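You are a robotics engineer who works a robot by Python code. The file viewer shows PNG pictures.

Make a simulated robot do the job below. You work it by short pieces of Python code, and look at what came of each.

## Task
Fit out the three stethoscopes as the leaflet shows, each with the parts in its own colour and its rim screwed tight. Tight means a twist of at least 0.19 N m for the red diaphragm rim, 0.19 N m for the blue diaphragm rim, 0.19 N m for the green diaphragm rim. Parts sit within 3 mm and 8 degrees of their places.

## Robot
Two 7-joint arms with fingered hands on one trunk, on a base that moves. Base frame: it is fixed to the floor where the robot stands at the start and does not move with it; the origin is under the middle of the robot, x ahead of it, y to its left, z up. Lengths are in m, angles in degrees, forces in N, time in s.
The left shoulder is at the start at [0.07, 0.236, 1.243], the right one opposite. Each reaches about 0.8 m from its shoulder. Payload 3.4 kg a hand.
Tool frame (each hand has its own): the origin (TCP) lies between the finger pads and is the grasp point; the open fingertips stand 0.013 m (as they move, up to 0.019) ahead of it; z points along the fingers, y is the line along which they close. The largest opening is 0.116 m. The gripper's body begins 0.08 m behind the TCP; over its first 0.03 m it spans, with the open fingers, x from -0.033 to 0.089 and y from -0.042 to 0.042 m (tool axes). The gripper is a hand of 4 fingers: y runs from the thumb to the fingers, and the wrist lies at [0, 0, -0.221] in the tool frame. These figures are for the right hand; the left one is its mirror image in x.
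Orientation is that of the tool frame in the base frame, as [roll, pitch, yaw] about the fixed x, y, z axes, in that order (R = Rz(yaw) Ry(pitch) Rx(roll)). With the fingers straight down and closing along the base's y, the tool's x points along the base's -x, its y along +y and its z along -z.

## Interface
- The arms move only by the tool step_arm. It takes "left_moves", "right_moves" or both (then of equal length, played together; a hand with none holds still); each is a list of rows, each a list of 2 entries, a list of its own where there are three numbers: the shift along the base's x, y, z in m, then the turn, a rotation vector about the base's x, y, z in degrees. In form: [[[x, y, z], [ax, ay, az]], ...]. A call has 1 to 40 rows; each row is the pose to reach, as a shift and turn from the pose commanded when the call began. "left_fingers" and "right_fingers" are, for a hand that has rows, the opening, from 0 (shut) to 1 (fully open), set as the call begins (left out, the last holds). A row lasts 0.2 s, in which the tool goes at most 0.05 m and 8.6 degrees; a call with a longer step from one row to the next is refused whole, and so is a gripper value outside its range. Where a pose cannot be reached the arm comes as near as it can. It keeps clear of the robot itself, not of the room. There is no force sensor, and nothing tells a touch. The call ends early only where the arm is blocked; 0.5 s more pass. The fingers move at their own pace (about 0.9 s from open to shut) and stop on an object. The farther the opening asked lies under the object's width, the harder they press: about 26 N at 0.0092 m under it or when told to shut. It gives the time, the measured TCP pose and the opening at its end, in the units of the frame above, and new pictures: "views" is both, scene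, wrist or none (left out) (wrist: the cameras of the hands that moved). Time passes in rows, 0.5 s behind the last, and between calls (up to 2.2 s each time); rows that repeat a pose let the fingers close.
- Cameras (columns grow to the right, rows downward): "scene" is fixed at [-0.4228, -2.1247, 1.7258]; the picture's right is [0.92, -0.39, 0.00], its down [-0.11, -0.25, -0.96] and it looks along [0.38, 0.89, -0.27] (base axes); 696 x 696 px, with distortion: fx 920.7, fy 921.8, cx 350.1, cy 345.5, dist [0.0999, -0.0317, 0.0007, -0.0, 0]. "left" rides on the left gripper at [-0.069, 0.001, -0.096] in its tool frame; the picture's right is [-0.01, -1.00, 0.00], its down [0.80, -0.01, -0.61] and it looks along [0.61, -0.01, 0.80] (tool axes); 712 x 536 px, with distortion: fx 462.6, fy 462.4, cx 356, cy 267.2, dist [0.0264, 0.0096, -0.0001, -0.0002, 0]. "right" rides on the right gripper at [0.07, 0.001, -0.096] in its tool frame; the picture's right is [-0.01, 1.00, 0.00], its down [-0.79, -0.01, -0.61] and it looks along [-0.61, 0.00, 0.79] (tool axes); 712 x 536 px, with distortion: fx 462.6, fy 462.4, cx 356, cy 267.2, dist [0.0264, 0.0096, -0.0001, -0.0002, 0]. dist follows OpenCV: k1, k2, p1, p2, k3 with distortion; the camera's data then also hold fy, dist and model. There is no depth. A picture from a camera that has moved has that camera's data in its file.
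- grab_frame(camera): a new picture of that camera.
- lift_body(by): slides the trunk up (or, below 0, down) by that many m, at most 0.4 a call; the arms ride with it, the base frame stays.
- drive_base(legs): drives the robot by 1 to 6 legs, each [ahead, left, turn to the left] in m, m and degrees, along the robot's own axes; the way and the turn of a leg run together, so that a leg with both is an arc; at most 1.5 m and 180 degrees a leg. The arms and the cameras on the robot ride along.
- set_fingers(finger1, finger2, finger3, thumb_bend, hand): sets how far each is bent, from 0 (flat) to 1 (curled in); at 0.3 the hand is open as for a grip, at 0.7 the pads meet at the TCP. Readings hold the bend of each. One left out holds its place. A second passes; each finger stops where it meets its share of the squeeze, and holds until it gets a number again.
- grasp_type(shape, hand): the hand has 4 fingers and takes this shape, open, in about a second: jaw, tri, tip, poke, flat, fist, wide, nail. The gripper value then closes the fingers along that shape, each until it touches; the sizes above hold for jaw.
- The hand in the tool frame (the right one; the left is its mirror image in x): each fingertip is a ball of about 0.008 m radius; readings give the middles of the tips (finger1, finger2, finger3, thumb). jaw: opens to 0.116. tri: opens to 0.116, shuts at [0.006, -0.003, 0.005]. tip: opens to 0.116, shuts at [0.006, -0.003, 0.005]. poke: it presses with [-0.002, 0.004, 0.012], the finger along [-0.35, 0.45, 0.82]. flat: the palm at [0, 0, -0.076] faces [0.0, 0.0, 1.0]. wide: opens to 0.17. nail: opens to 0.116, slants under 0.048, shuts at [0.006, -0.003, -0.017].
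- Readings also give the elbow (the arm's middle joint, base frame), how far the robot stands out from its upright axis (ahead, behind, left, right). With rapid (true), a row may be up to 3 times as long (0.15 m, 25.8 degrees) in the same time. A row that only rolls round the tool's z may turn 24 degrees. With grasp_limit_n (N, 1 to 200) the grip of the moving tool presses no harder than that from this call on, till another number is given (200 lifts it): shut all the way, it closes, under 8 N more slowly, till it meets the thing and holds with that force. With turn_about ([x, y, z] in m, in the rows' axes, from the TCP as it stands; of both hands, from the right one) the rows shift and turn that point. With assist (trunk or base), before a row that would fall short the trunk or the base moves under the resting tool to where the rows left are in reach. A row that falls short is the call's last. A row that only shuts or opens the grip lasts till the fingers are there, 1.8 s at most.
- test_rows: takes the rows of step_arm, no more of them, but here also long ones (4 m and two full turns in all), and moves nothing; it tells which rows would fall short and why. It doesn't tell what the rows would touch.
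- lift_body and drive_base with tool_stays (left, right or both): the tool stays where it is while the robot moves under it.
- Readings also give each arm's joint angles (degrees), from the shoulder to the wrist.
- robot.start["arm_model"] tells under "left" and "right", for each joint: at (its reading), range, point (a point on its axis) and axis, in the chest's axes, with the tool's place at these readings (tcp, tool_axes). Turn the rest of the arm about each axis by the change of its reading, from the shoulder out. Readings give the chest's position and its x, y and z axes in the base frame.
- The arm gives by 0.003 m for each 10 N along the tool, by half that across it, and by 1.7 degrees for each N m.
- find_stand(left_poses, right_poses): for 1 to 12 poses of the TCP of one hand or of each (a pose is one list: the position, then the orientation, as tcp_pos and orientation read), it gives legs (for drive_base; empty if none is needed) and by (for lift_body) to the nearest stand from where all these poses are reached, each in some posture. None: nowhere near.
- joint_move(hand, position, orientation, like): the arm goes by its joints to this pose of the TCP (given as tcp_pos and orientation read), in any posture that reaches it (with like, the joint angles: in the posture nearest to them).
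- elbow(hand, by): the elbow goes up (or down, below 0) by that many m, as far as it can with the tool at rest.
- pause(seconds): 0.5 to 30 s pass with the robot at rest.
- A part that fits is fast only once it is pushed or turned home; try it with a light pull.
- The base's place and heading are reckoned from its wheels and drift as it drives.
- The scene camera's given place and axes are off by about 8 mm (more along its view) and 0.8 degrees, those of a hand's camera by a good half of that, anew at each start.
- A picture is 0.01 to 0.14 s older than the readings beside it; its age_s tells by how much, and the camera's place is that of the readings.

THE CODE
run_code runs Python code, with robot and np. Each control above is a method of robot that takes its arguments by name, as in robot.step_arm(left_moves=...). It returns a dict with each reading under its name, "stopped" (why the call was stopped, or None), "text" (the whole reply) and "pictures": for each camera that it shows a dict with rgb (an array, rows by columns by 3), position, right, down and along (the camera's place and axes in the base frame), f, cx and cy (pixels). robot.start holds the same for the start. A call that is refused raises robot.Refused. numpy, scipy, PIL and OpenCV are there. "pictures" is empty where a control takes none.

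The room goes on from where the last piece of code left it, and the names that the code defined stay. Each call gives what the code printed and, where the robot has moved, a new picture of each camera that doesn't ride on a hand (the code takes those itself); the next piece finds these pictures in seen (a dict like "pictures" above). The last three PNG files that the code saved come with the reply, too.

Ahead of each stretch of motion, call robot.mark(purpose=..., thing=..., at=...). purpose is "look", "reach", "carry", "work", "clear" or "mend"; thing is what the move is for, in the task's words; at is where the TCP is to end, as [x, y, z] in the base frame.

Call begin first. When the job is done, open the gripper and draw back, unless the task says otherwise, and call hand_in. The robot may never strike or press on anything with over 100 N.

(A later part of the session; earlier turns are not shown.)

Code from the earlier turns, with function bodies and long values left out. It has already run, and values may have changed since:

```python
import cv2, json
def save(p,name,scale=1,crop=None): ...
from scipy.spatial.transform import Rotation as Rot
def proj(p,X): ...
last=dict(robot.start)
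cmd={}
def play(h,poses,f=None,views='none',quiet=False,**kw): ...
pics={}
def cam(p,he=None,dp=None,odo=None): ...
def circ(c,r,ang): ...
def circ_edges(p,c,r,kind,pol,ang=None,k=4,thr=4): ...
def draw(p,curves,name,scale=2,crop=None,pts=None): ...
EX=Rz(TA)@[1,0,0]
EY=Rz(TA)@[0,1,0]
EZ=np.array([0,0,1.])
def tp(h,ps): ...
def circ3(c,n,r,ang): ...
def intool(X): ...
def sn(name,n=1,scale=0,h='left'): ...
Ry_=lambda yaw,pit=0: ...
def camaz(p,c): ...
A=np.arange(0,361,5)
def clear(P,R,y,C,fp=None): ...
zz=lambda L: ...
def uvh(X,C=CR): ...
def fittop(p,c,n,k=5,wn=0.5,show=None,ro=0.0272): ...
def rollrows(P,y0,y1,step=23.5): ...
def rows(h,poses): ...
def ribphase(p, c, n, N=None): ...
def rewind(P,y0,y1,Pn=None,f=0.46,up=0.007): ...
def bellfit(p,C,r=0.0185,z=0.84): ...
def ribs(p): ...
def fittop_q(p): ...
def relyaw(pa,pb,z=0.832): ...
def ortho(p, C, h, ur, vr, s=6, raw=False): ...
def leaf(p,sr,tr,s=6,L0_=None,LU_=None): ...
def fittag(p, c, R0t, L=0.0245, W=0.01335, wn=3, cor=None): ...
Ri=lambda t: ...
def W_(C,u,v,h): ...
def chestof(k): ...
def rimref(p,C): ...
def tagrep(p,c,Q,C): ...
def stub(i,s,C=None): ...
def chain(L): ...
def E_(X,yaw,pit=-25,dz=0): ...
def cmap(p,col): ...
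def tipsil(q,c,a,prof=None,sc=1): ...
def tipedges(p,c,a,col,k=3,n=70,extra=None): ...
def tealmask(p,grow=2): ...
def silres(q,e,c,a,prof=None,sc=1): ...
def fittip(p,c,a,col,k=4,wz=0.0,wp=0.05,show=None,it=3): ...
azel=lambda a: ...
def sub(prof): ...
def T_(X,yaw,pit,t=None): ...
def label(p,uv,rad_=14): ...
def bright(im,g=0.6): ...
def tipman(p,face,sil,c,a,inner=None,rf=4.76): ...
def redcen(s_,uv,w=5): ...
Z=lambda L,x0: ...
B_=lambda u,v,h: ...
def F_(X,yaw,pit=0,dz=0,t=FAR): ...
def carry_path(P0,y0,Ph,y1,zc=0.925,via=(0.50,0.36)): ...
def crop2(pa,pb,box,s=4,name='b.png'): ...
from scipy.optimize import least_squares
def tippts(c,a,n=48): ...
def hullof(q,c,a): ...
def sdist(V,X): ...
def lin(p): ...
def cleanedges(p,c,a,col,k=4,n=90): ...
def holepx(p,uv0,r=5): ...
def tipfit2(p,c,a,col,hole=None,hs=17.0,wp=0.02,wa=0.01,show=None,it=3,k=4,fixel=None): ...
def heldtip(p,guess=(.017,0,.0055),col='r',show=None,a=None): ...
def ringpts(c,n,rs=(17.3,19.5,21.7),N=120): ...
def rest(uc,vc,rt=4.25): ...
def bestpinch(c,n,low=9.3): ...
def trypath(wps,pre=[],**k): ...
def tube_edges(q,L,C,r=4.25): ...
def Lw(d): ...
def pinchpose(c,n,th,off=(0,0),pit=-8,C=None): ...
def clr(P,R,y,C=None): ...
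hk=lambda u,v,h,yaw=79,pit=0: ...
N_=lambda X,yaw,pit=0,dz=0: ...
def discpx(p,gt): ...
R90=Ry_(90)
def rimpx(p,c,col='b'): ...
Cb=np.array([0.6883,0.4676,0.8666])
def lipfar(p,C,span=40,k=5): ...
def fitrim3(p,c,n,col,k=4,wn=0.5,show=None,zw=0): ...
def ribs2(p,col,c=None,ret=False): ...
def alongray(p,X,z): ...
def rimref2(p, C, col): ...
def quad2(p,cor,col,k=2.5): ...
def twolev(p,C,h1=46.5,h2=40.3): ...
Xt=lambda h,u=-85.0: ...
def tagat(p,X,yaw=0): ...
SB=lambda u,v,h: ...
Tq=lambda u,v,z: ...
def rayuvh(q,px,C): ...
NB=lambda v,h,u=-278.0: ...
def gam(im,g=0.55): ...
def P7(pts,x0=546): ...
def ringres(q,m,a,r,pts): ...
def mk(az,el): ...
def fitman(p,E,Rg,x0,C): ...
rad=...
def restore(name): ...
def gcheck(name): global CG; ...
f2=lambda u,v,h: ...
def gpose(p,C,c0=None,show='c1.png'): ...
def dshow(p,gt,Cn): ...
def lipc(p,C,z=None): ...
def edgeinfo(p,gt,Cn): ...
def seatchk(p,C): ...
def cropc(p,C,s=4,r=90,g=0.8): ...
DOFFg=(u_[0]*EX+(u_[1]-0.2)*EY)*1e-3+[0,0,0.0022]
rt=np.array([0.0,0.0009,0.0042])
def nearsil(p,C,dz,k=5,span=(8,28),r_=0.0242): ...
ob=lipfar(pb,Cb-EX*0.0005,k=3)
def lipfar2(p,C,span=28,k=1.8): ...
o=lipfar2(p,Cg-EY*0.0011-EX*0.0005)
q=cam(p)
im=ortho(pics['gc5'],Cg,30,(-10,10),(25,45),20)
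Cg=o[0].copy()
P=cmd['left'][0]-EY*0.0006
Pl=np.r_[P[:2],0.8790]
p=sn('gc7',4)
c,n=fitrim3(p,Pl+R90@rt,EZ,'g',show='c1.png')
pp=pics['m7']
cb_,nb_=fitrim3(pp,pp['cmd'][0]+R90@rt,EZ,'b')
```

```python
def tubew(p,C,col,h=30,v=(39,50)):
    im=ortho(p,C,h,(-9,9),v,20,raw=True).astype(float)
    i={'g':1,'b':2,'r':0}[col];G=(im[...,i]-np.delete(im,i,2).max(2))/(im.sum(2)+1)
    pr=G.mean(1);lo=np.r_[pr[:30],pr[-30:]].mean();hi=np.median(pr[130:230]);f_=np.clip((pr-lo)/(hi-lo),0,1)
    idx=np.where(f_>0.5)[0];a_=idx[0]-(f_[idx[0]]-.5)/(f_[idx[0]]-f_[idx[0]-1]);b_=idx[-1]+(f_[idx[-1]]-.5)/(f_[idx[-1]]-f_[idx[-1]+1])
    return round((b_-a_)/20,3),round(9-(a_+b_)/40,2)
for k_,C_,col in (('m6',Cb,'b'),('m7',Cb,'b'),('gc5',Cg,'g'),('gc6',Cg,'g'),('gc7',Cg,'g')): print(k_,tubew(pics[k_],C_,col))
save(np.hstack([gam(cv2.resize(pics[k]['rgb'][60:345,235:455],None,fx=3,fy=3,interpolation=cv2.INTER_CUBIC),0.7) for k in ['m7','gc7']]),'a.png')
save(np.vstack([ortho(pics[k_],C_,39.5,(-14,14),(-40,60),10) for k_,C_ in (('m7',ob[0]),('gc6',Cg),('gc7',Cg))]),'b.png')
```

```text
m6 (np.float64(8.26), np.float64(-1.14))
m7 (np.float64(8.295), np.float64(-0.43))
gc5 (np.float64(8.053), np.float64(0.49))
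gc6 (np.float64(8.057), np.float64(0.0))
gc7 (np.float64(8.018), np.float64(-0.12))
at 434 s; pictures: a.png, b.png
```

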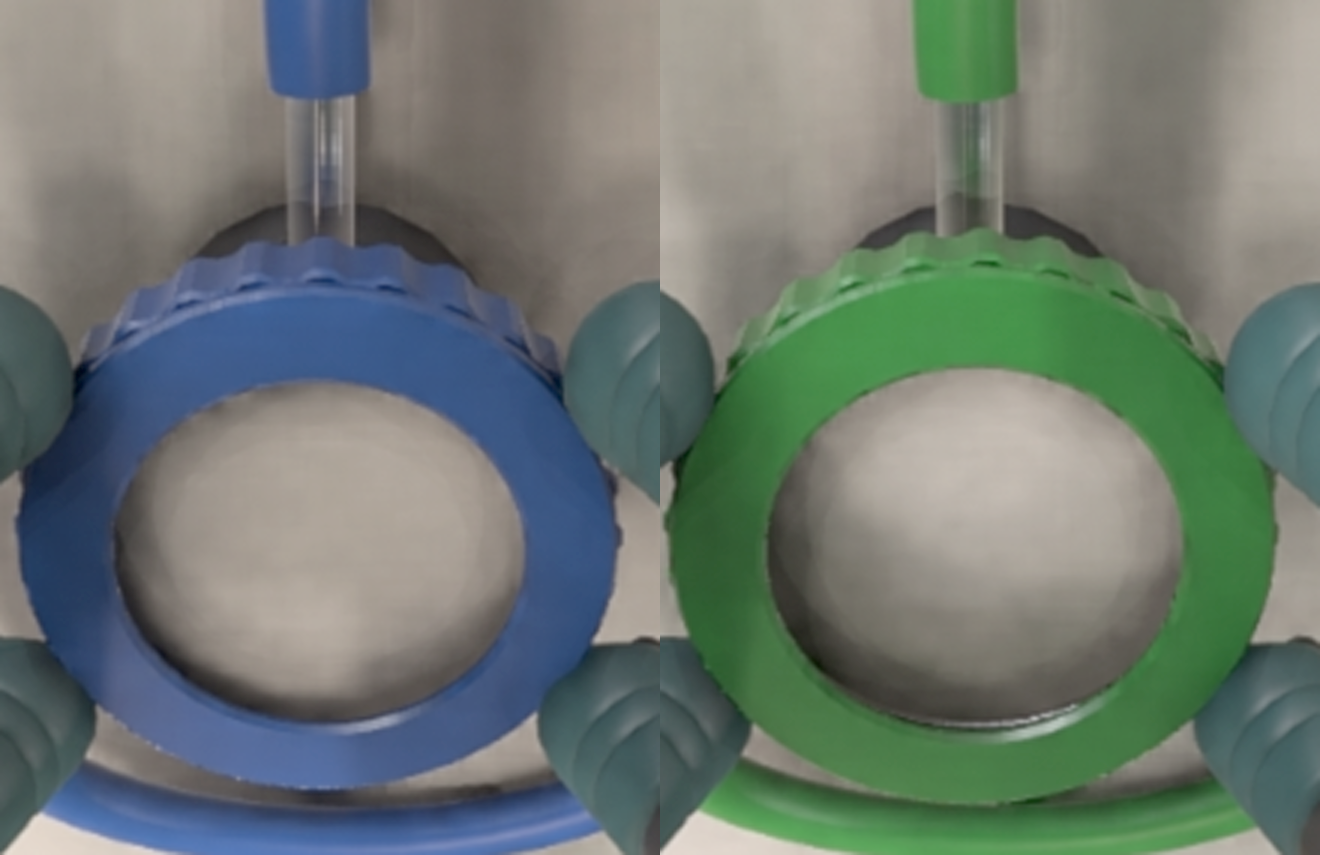

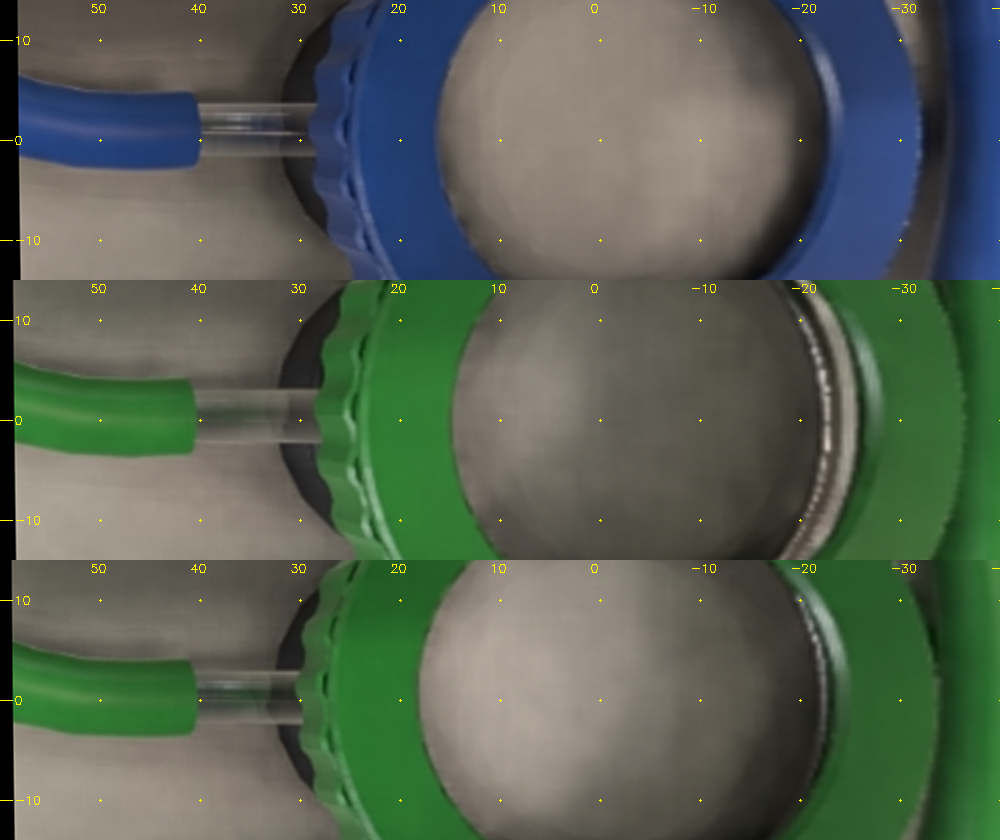

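```python
P=cmd['left'][0]-EY*0.0014-EX*0.0003
r=play('left',[(np.r_[P[:2],0.8790],R90),(np.r_[P[:2],0.8775],R90)])
p=sn('gc8',4);P=cmd['left'][0];c,n=fitrim3(p,P+R90@rt,EZ,'g',k=6,show='c1.png');print(intool(c)*1e3,(R90.T@n).round(3),uvh(c,Cg),last['left_fingertips'])
save(np.hstack([gam(cv2.resize(pics[k]['rgb'][60:345,235:455],None,fx=3,fy=3,interpolation=cv2.INTER_CUBIC),0.7) for k in ['gc7','gc8']]),'a.png')
```

```text
left t=435.2 pos [0.7071 0.3016 0.879 ] rpy [180.0, 0.0, -82.8] err mm [-3.6  1.2  1.5] deg [-0.  0.  0.] w 0.0419 q [32.5, 62.4, -54.4, 81.4, -111.5, 69.4, 42.8] elb [0.4559, 0.4427, 1.2158] stopped None
[0.1894 0.4859 4.1653] [-0.062 -0.047 -0.997] [ 0.3 -1.3 42.7] [[-0.0188, 0.0302, 0.0043], [0.0192, 0.0307, 0.0052], [0.0189, -0.0285, 0.0041], [-0.0193, -0.0278, 0.0059]]
at 435 s; pictures: scene, c1.png, a.png
```

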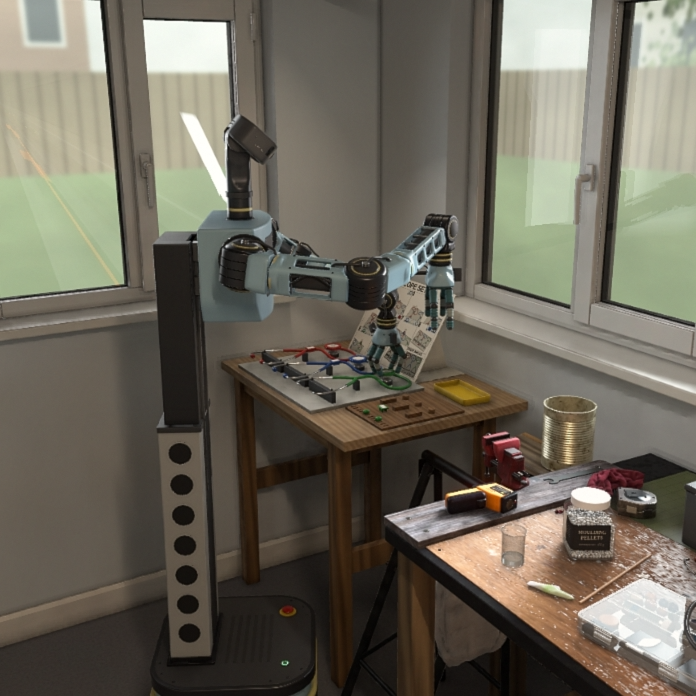

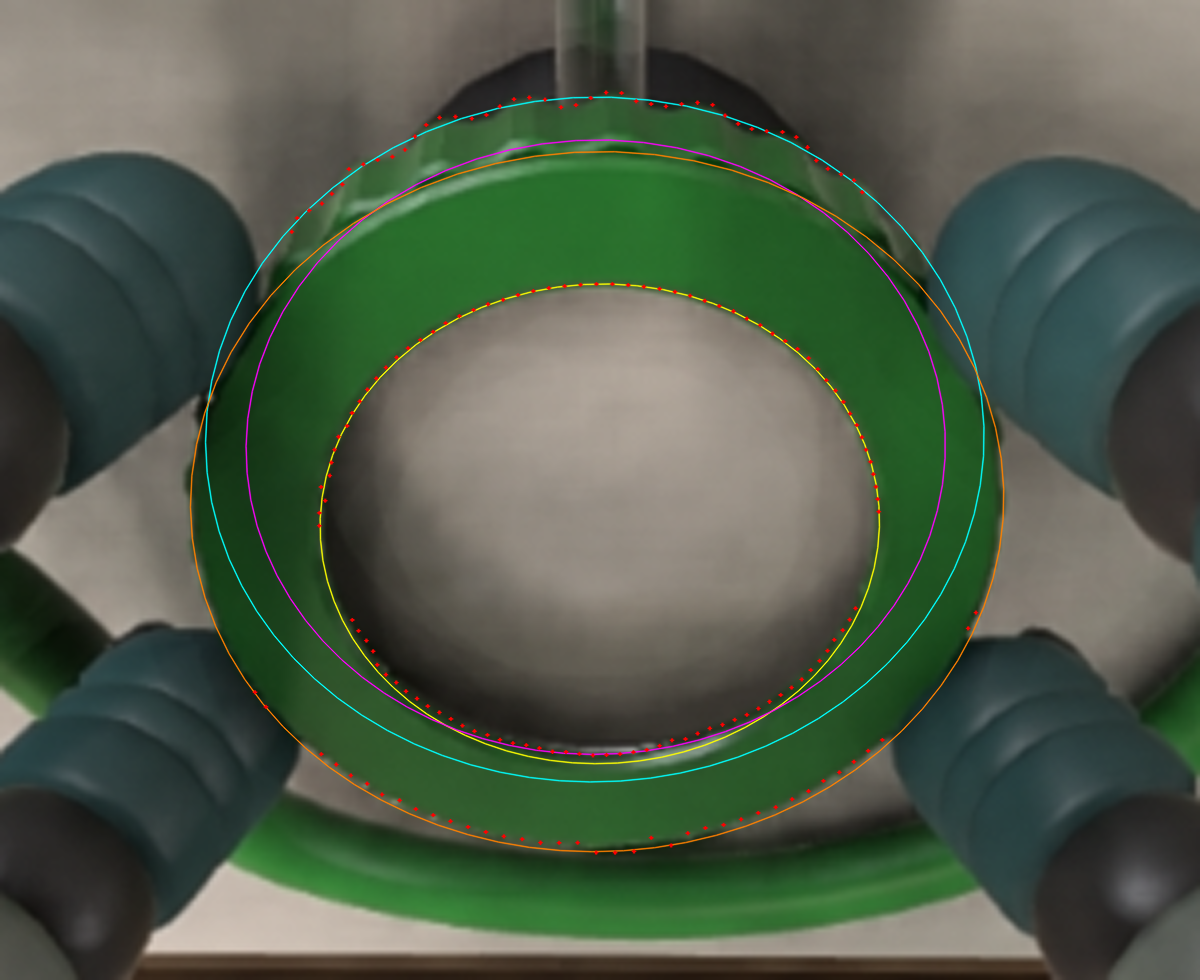

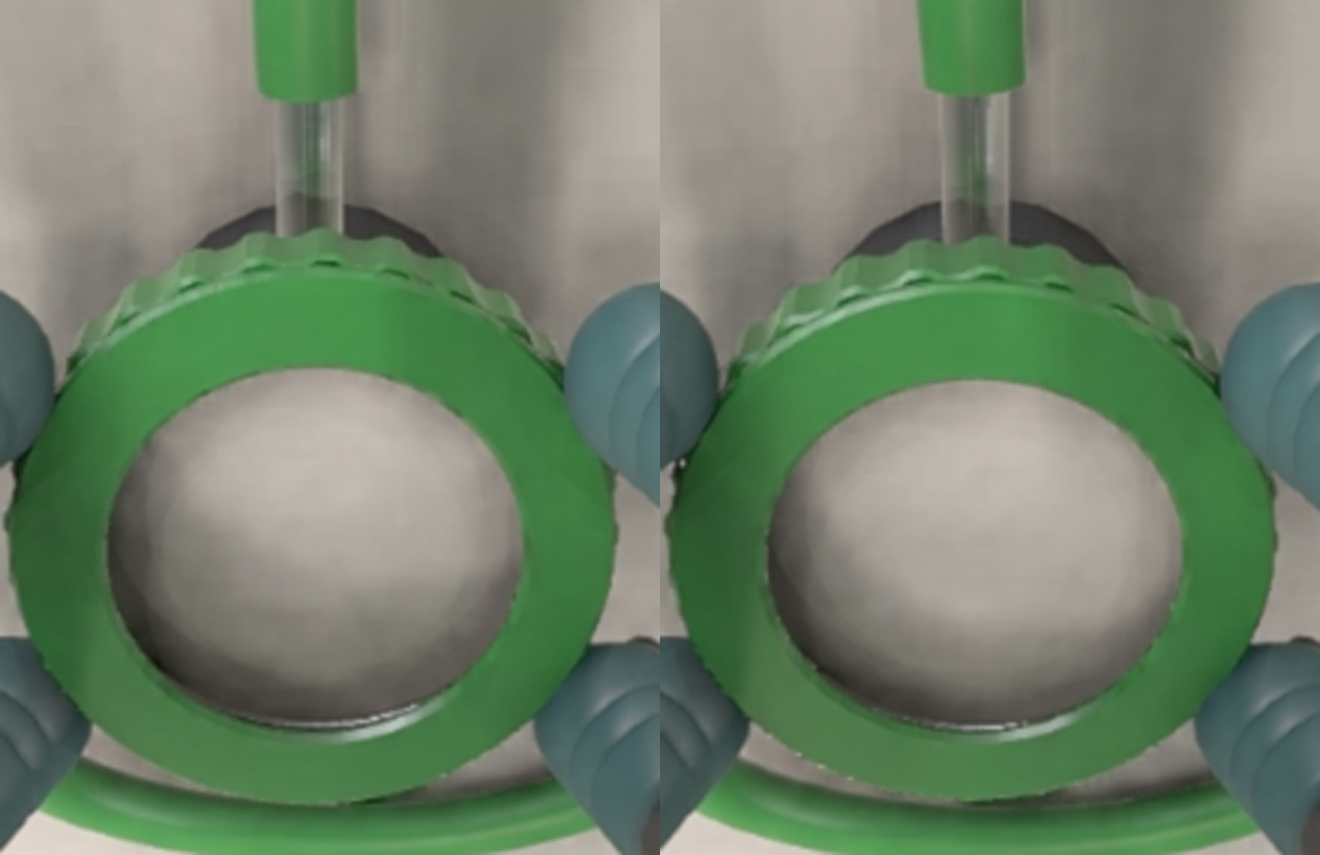

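```python
Cg=np.array([0.7099,0.3007,0.8666])
print(ribs2(p,'g',c))
Pl=np.array([0.7100,0.3006,0.8770])
ps=[(Pl,R90),(Pl,Ry_(80))]+rollrows(Pl,80,-92)
t=tp('left',ps);print(t, min(clear(Pl,Ry_(y_),0.029,Cg)[:,0].min() for y_ in range(0,180,5)))
if t.startswith('every'):
    robot.mark(purpose='work',thing='green diaphragm rim',at=Pl.tolist())
    r=play('left',ps,0.33,grasp_limit_n=4)
    p=sn('gc9',4);c,n=fitrim3(p,Pl+R90@np.array([0,0,0.004]),EZ,'g',k=6,show='c1.png');print(intool(c)*1e3,(cmd['left'][1].T@n).round(3),uvh(c,Cg));print(ribs2(p,'g',c))
    pp=pics['m8'];cb_,nb_=fitrim3(pp,pp['cmd'][0]+[0,0,-0.004],EZ,'b',k=6);print('blue',pp['cmd'][1].T@(cb_-pp['cmd'][0])*1e3,(pp['cmd'][1].T@nb_).round(3),uvh(cb_,Cb))
    crop2(pics['m8'],p,(200,120,490,345),2)
```

```text
('phase', -1.79, 'amp', np.float64(1.24), 'tool', array([0.1, 0.5, 4. ]), 'z', np.float64(0.8735))
every row is in reach 2.6725661888441934
left t=437.9 pos [0.7072 0.3003 0.8762] rpy [-179.8, 0.3, 95.2] err mm [-2.8 -0.3 -0.8] deg [-0.32  0.17 -0.  ] w 0.0424 q [40.3, 64.4, -65.9, 81.2, -107.0, 65.7, -138.1] elb [0.4679, 0.4414, 1.2317] stopped None
[-0.6267  0.3052  3.8756] [-0.016 -0.005 -1.   ] [ 0.4 -0.7 42.5]
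('phase', -2.02, 'amp', np.float64(1.54), 'tool', array([-0.7,  0.3,  3.7]), 'z', np.float64(0.8733))
blue [-0.2827  0.6364  5.0448] [-0.015 -0.01  -1.   ] [ 0.1 -0.2 41.8]
at 438 s; pictures: scene, c1.png, b.png
```

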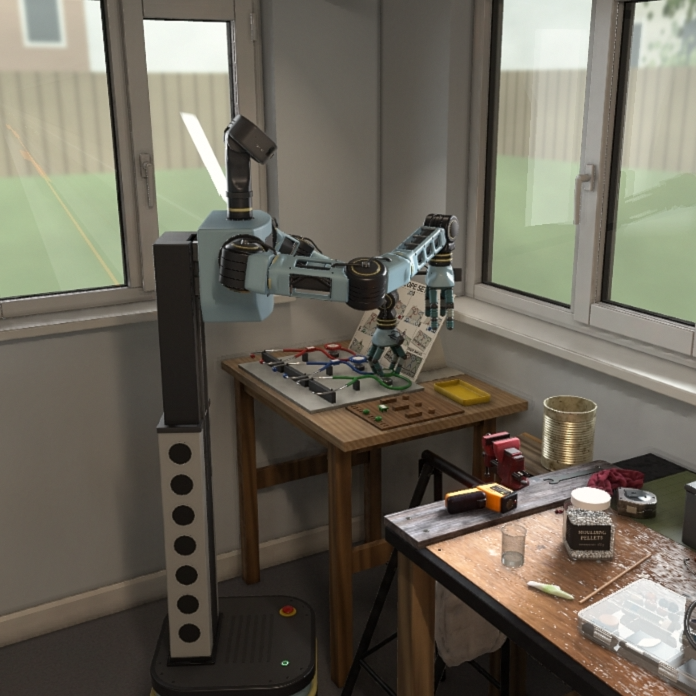

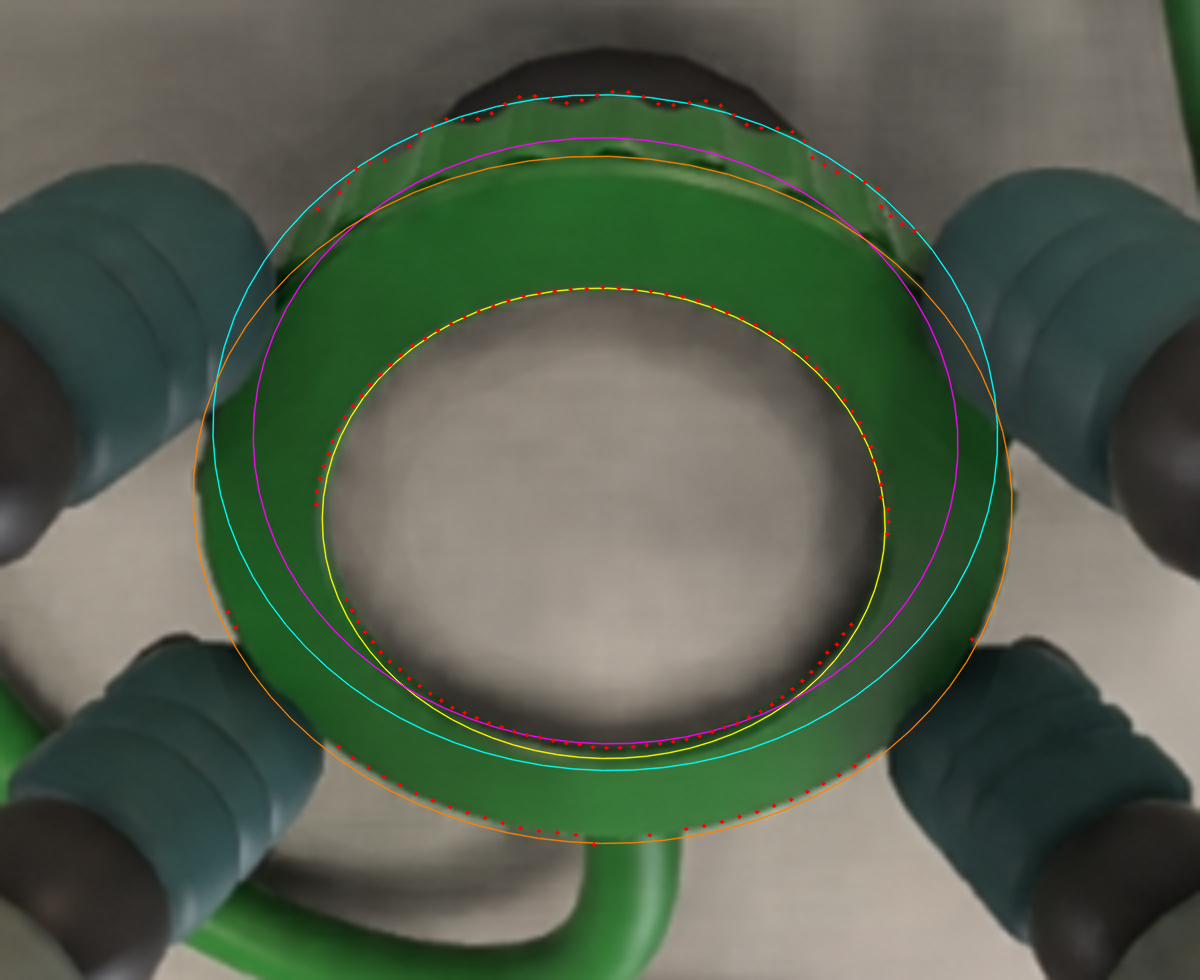

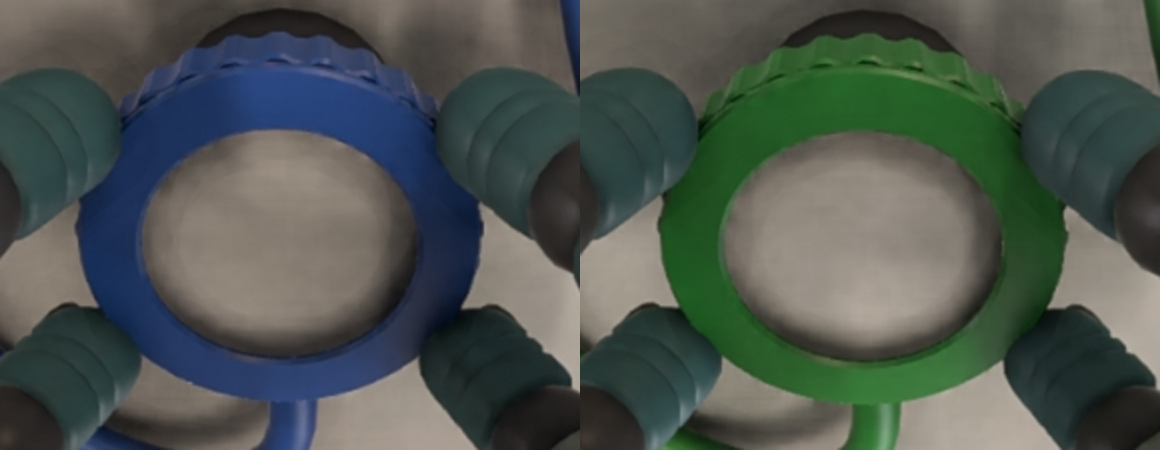

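```python
Pl2=np.array([0.7102,0.3005,0.8738])
print(min(clear(Pl2,Ry_(y_),0.029,Cg)[:,0].min() for y_ in range(0,180,3)), clear(Pl2,Ry_(214),0.0347,Cg)[:,0].min(), min(clear(Pl+[0,0,0.004],Ry_(y_),0.0347,Cg)[:,0].min() for y_ in range(0,180,3)))
print(min(clear(np.array([0.6882,0.4677,0.8738]),Ry_(y_),0.029,Cb)[:,0].min() for y_ in range(0,180,3)))
for y_ in (205,210,214,218,222): print(y_,clear(Pl2,Ry_(y_),0.0347,Cg)[:,0].min().round(1))
Pu=Pl+[0,0,0.004]
ps=[(Pl,Ry_(-92)),(Pu,Ry_(-86))]+rollrows(Pu,-86,208,23.9)+[(Pl2,Ry_(214))]
t=tp('left',ps);print(t)
```

```text
-0.5664323210184126 0.13570861384907928 2.8171146515834486
-0.5484471045386741
205 0.1
210 -0.3
214 0.1
218 1.1
222 2.4
every row is in reach
at 438 s; pictures: scene
```

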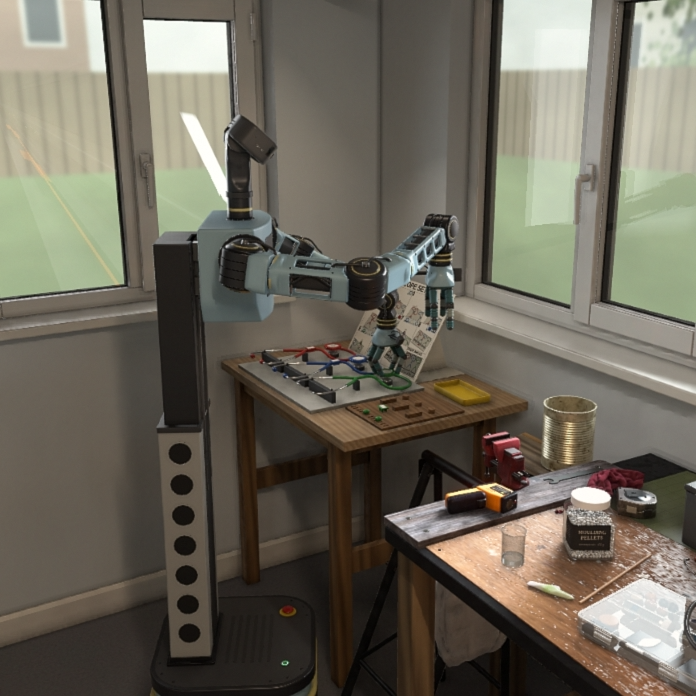

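```python
print(clear(Pl2,Ry_(192),0.0347,Cg)[:,0].min().round(1),clear(Pl2,Ry_(-110),0.0347,Cg)[:,0].min().round(1),clear(Pl2,Ry_(-118),0.0347,Cg)[:,0].min().round(1))
ps=[(Pl,Ry_(-92)),(Pu,Ry_(-86))]+rollrows(Pu,-86,186,23.9)+[(Pl2,Ry_(192))]
t=tp('left',ps);print(t)
if t.startswith('every'):
    r=play('left',ps,0.46)
    p=sn('gd1',4);c,n=fitrim3(p,np.r_[Cg[:2],0.8735],EZ,'g',k=7,show='c1.png');it_=intool(c);print(it_*1e3,(cmd['left'][1].T@n).round(3),uvh(c,Cg))
    if np.linalg.norm(it_[:2])<0.0025 and n[2]>0.997:
        Pl2=Pl2+Ry_(192)@np.r_[it_[:2]*0.4,0]
        ps=rollrows(Pl2,192,-112);t=tp('left',ps);print(t)
        r=play('left',[(Pl2,Ry_(192))],0.29,grasp_limit_n=10)
        p=sn('gd2',4);print(ribs2(p,'g'),last['left_fingertips'])
        if t.startswith('every'):
            r=play('left',ps)
            p=sn('gd3',4);print(ribs2(p,'g'),last['left_fingertips'])
            crop2(pics['gd2'],p,(200,120,490,345),2)
```

```text
4.3 -0.8 1.5
every row is in reach
left t=442.1 pos [0.7067 0.3011 0.8741] rpy [-180.0, 0.3, 19.1] err mm [-3.5  0.6  0.3] deg [-0.1   0.28 -0.1 ] w 0.053 q [25.9, 58.8, -44.1, 80.3, -116.1, 72.8, 142.5] elb [0.4508, 0.4379, 1.1979] stopped None
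[-1.3638  0.5159  1.1715] [-0.027 -0.012 -1.   ] [-1. -1. 42.]
every row is in reach
left t=443.3 pos [0.708  0.3005 0.8737] rpy [-180.0, 0.3, 19.0] err mm [-1.8  0.4 -0.1] deg [-0.1   0.28 -0.2 ] w 0.0409 q [25.9, 58.8, -44.2, 80.4, -116.2, 72.8, 142.7] elb [0.4502, 0.4366, 1.1963] stopped None
('phase', 2.33, 'amp', np.float64(1.38), 'tool', array([-1. ,  0. ,  0.4]), 'z', np.float64(0.8734)) [[-0.0187, 0.028, 0.0044], [0.0197, 0.0275, 0.0034], [0.0197, -0.0278, 0.0043], [-0.0188, -0.0281, 0.0036]]
left t=446.6 pos [0.7069 0.3013 0.873 ] rpy [-179.9, 0.1, 75.1] err mm [-2.9  1.2 -0.8] deg [-0.07  0.12 -0.1 ] w 0.0409 q [40.7, 63.8, -66.8, 80.5, -107.4, 65.3, -158.0] elb [0.4708, 0.4418, 1.2316] stopped None
('phase', 2.6, 'amp', np.float64(1.53), 'tool', array([-1.4,  0. , -0. ]), 'z', np.float64(0.8738)) [[-0.0187, 0.028, 0.0044], [0.0197, 0.0275, 0.0034], [0.0197, -0.0278, 0.0043], [-0.0188, -0.0281, 0.0036]]
at 447 s; pictures: scene, c1.png, b.png
```

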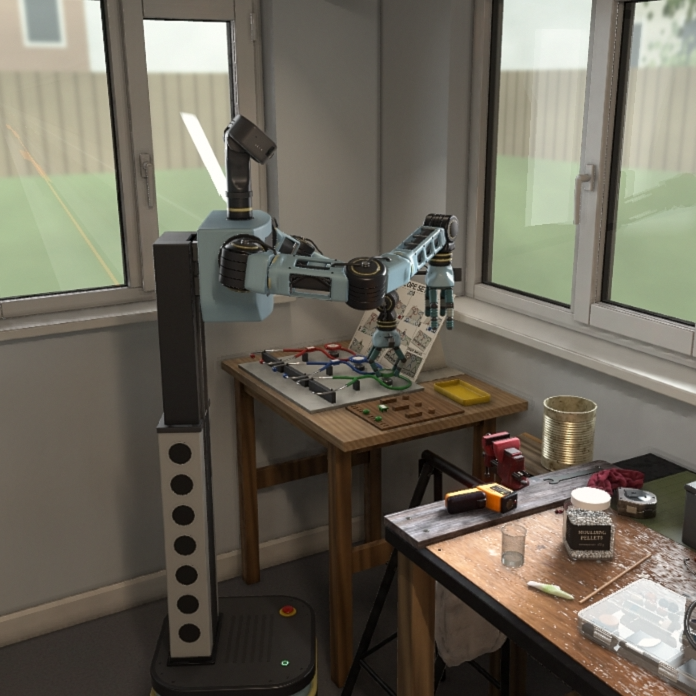

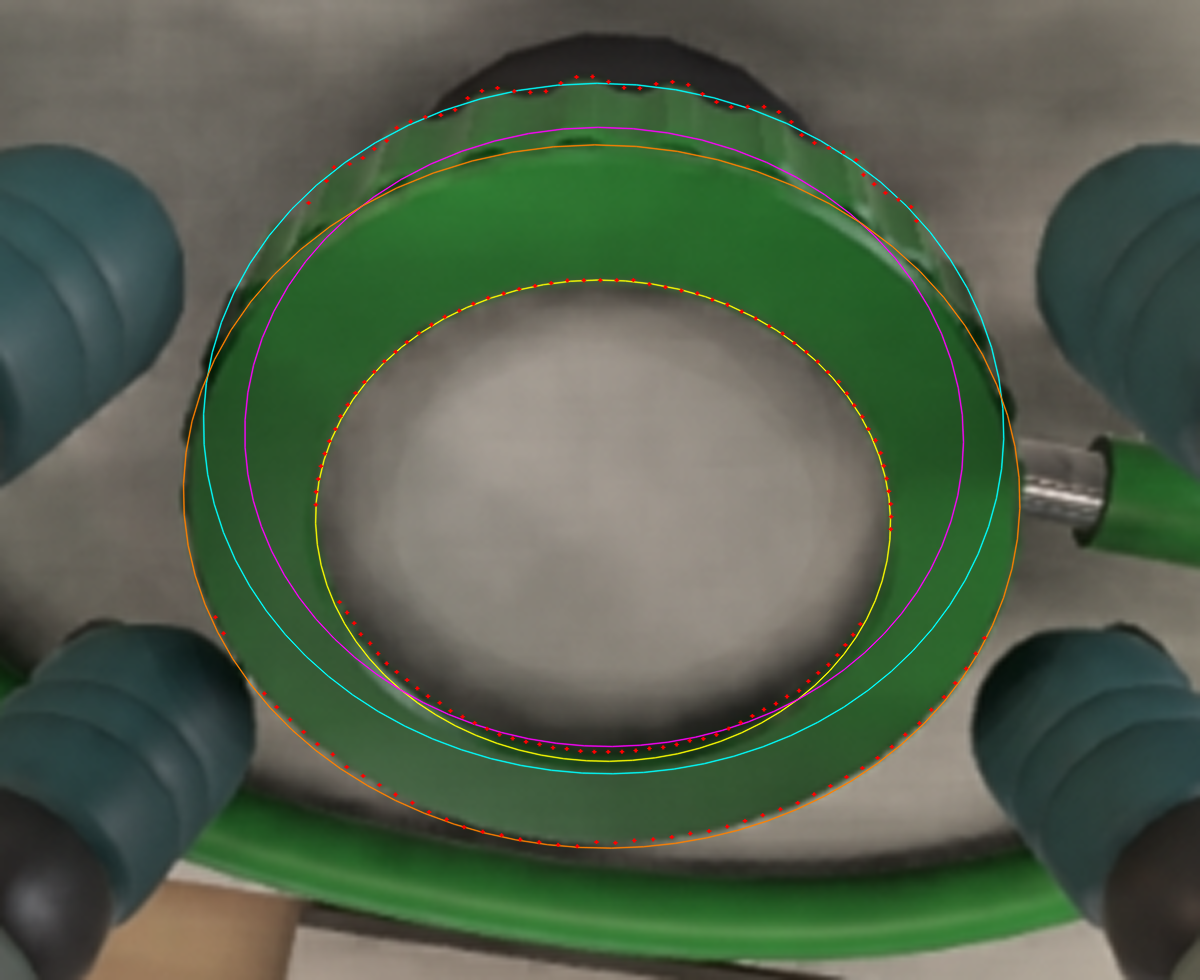

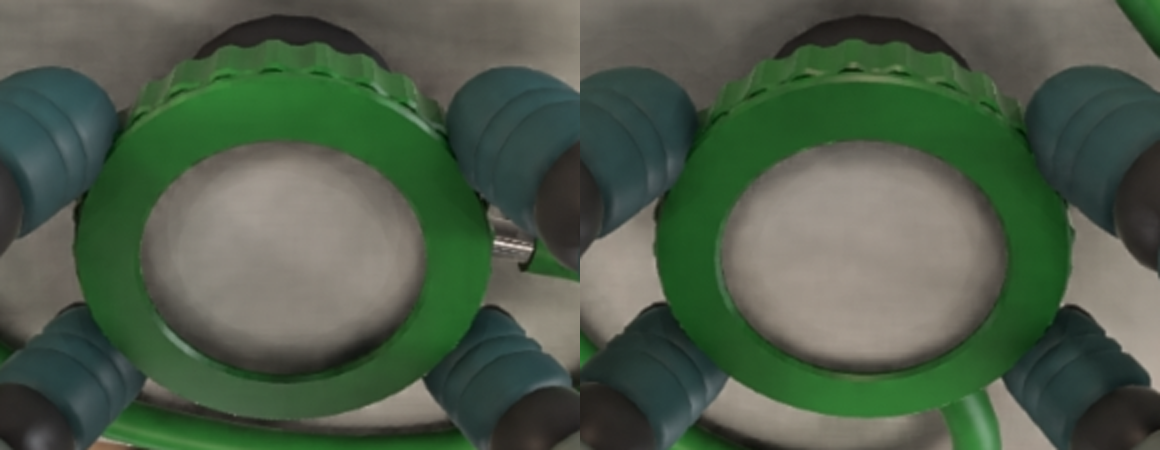

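```python
Pl3=np.array([0.7099,0.3003,0.8735])
Pu=Pl2+[0,0,0.007]
ps=[(Pl2+[0,0,0.002],Ry_(-112)),(Pu,Ry_(-106))]+rollrows(Pu,-106,186,23.9)+[(Pl3,Ry_(192))]
t=tp('left',ps);print(t)
if t.startswith('every'):
    r=play('left',ps,0.46)
    r=play('left',[(Pl3,Ry_(192))],0.29,grasp_limit_n=10)
    p=sn('gd4',4);print(ribs2(p,'g'))
    r=play('left',rollrows(Pl3,192,-20))
    p=sn('gd5',4);print(ribs2(p,'g'),last['left_fingertips'])
    crop2(pics['gd4'],p,(200,120,490,345),2)
for k_ in ('m10','m11','m12','m13','m14','m15'): print(k_,ribs2(pics[k_],'b'),np.degrees(Rot.from_matrix(pics[k_]['tcp'][1]@pics[k_]['cmd'][1].T).as_rotvec()).round(2))
```

```text
every row is in reach
left t=450.4 pos [0.7069 0.3011 0.8735] rpy [179.9, 0.3, 19.3] err mm [-3.   0.8  0. ] deg [-0.19  0.25  0.1 ] w 0.0532 q [27.4, 59.6, -46.5, 80.4, -114.9, 72.0, 143.2] elb [0.454, 0.4381, 1.2058] stopped None
left t=451.8 pos [0.7069 0.3009 0.873 ] rpy [179.9, 0.3, 19.2] err mm [-3.   0.6 -0.5] deg [-0.19  0.25  0.  ] w 0.0419 q [27.3, 59.6, -46.5, 80.4, -114.9, 71.9, 143.1] elb [0.454, 0.4381, 1.2058] stopped None
('phase', -1.82, 'amp', np.float64(1.66), 'tool', array([-1.5, -0.3,  1.2]), 'z', np.float64(0.8723))
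left t=454.5 pos [0.7068 0.3001 0.8732] rpy [-179.9, -0.1, 167.3] err mm [-3.1 -0.2 -0.3] deg [-0.08  0.12  0.1 ] w 0.0419 q [37.7, 63.3, -62.6, 80.7, -108.7, 66.5, -66.3] elb [0.4671, 0.4408, 1.2244] stopped None
('phase', -1.61, 'amp', np.float64(1.66), 'tool', array([-1.3, -0.4,  1.3]), 'z', np.float64(0.8722)) [[-0.0187, 0.0279, 0.004], [0.0188, 0.0266, 0.0034], [0.0189, -0.0281, 0.0043], [-0.019, -0.0281, 0.0044]]
m10 ('phase', 4.19, 'amp', np.float64(1.6), 'tool', array([-1.4,  0.3,  0.3]), 'z', np.float64(0.8735)) [-0.24  0.21 -0.1 ]
m11 ('phase', 4.35, 'amp', np.float64(1.6), 'tool', array([-1.5,  0.3,  0.4]), 'z', np.float64(0.8734)) [-0.01  0.1   0.  ]
m12 ('phase', -1.47, 'amp', np.float64(1.47), 'tool', array([-0.9,  0.7,  0.5]), 'z', np.float64(0.873)) [ 0.   0.  -0.2]
m13 ('phase', -0.81, 'amp', np.float64(1.7), 'tool', array([-1. ,  0.4,  0.5]), 'z', np.float64(0.873)) [-0.09  0.18  0.1 ]
m14 ('phase', 0.2, 'amp', np.float64(1.77), 'tool', array([-1.5,  0.1,  1. ]), 'z', np.float64(0.8725)) [-0.25  0.26  1.4 ]
m15 ('phase', -1.39, 'amp', np.float64(3.2), 'tool', array([1.1, 0.2, 2.3]), 'z', np.float64(0.8712)) [-0.07  0.13  1.1 ]
at 454 s; pictures: scene, b.png
```

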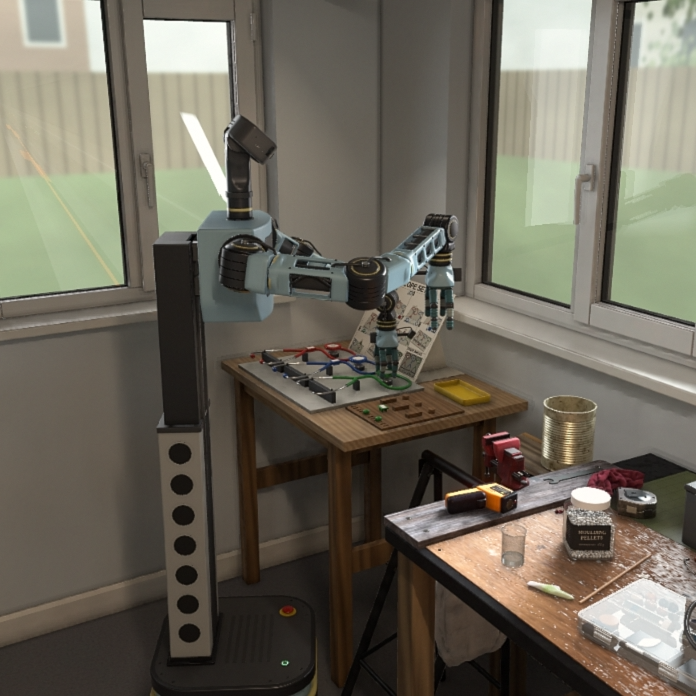

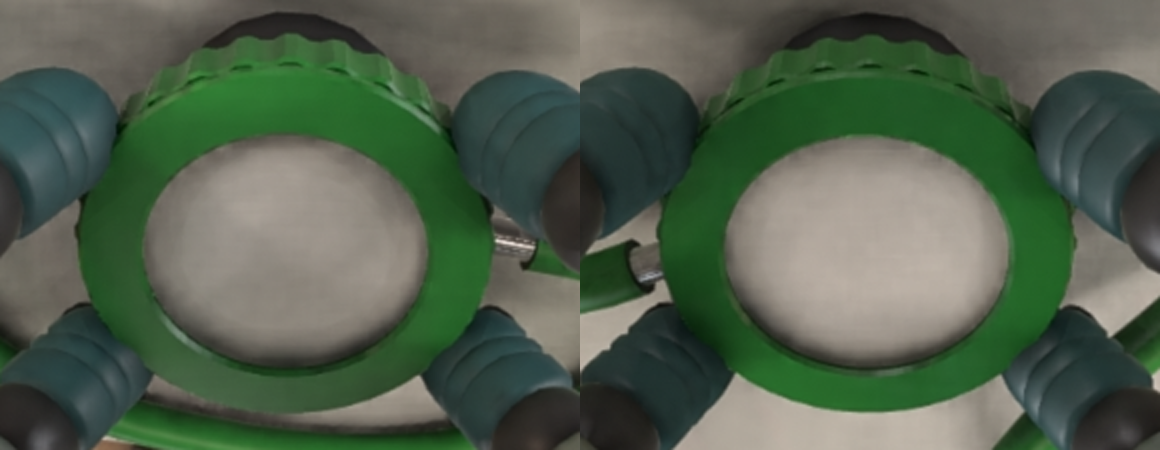

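```python
r=play('left',[(Pl3,Ry_(y_)) for y_ in (-35,-47,-58)])
p=sn('gd6',4);print(ribs2(p,'g'),last['left_fingertips'])
crop2(pics['gd5'],p,(200,120,490,345),2)
```

```text
left t=455.7 pos [0.7075 0.3012 0.8726] rpy [-179.9, -0.2, 130.3] err mm [-2.4  0.9 -0.9] deg [0.09 0.2  1.1 ] w 0.0411 q [39.2, 63.6, -64.7, 80.6, -108.0, 66.0, -103.0] elb [0.4696, 0.4429, 1.2288] stopped None
('phase', 5.36, 'amp', np.float64(1.59), 'tool', array([-1.5, -0.7,  1.2]), 'z', np.float64(0.8723)) [[-0.0187, 0.0279, 0.004], [0.0186, 0.0259, 0.0033], [0.0189, -0.0281, 0.0043], [-0.019, -0.0281, 0.0044]]
at 456 s; pictures: scene, b.png
```

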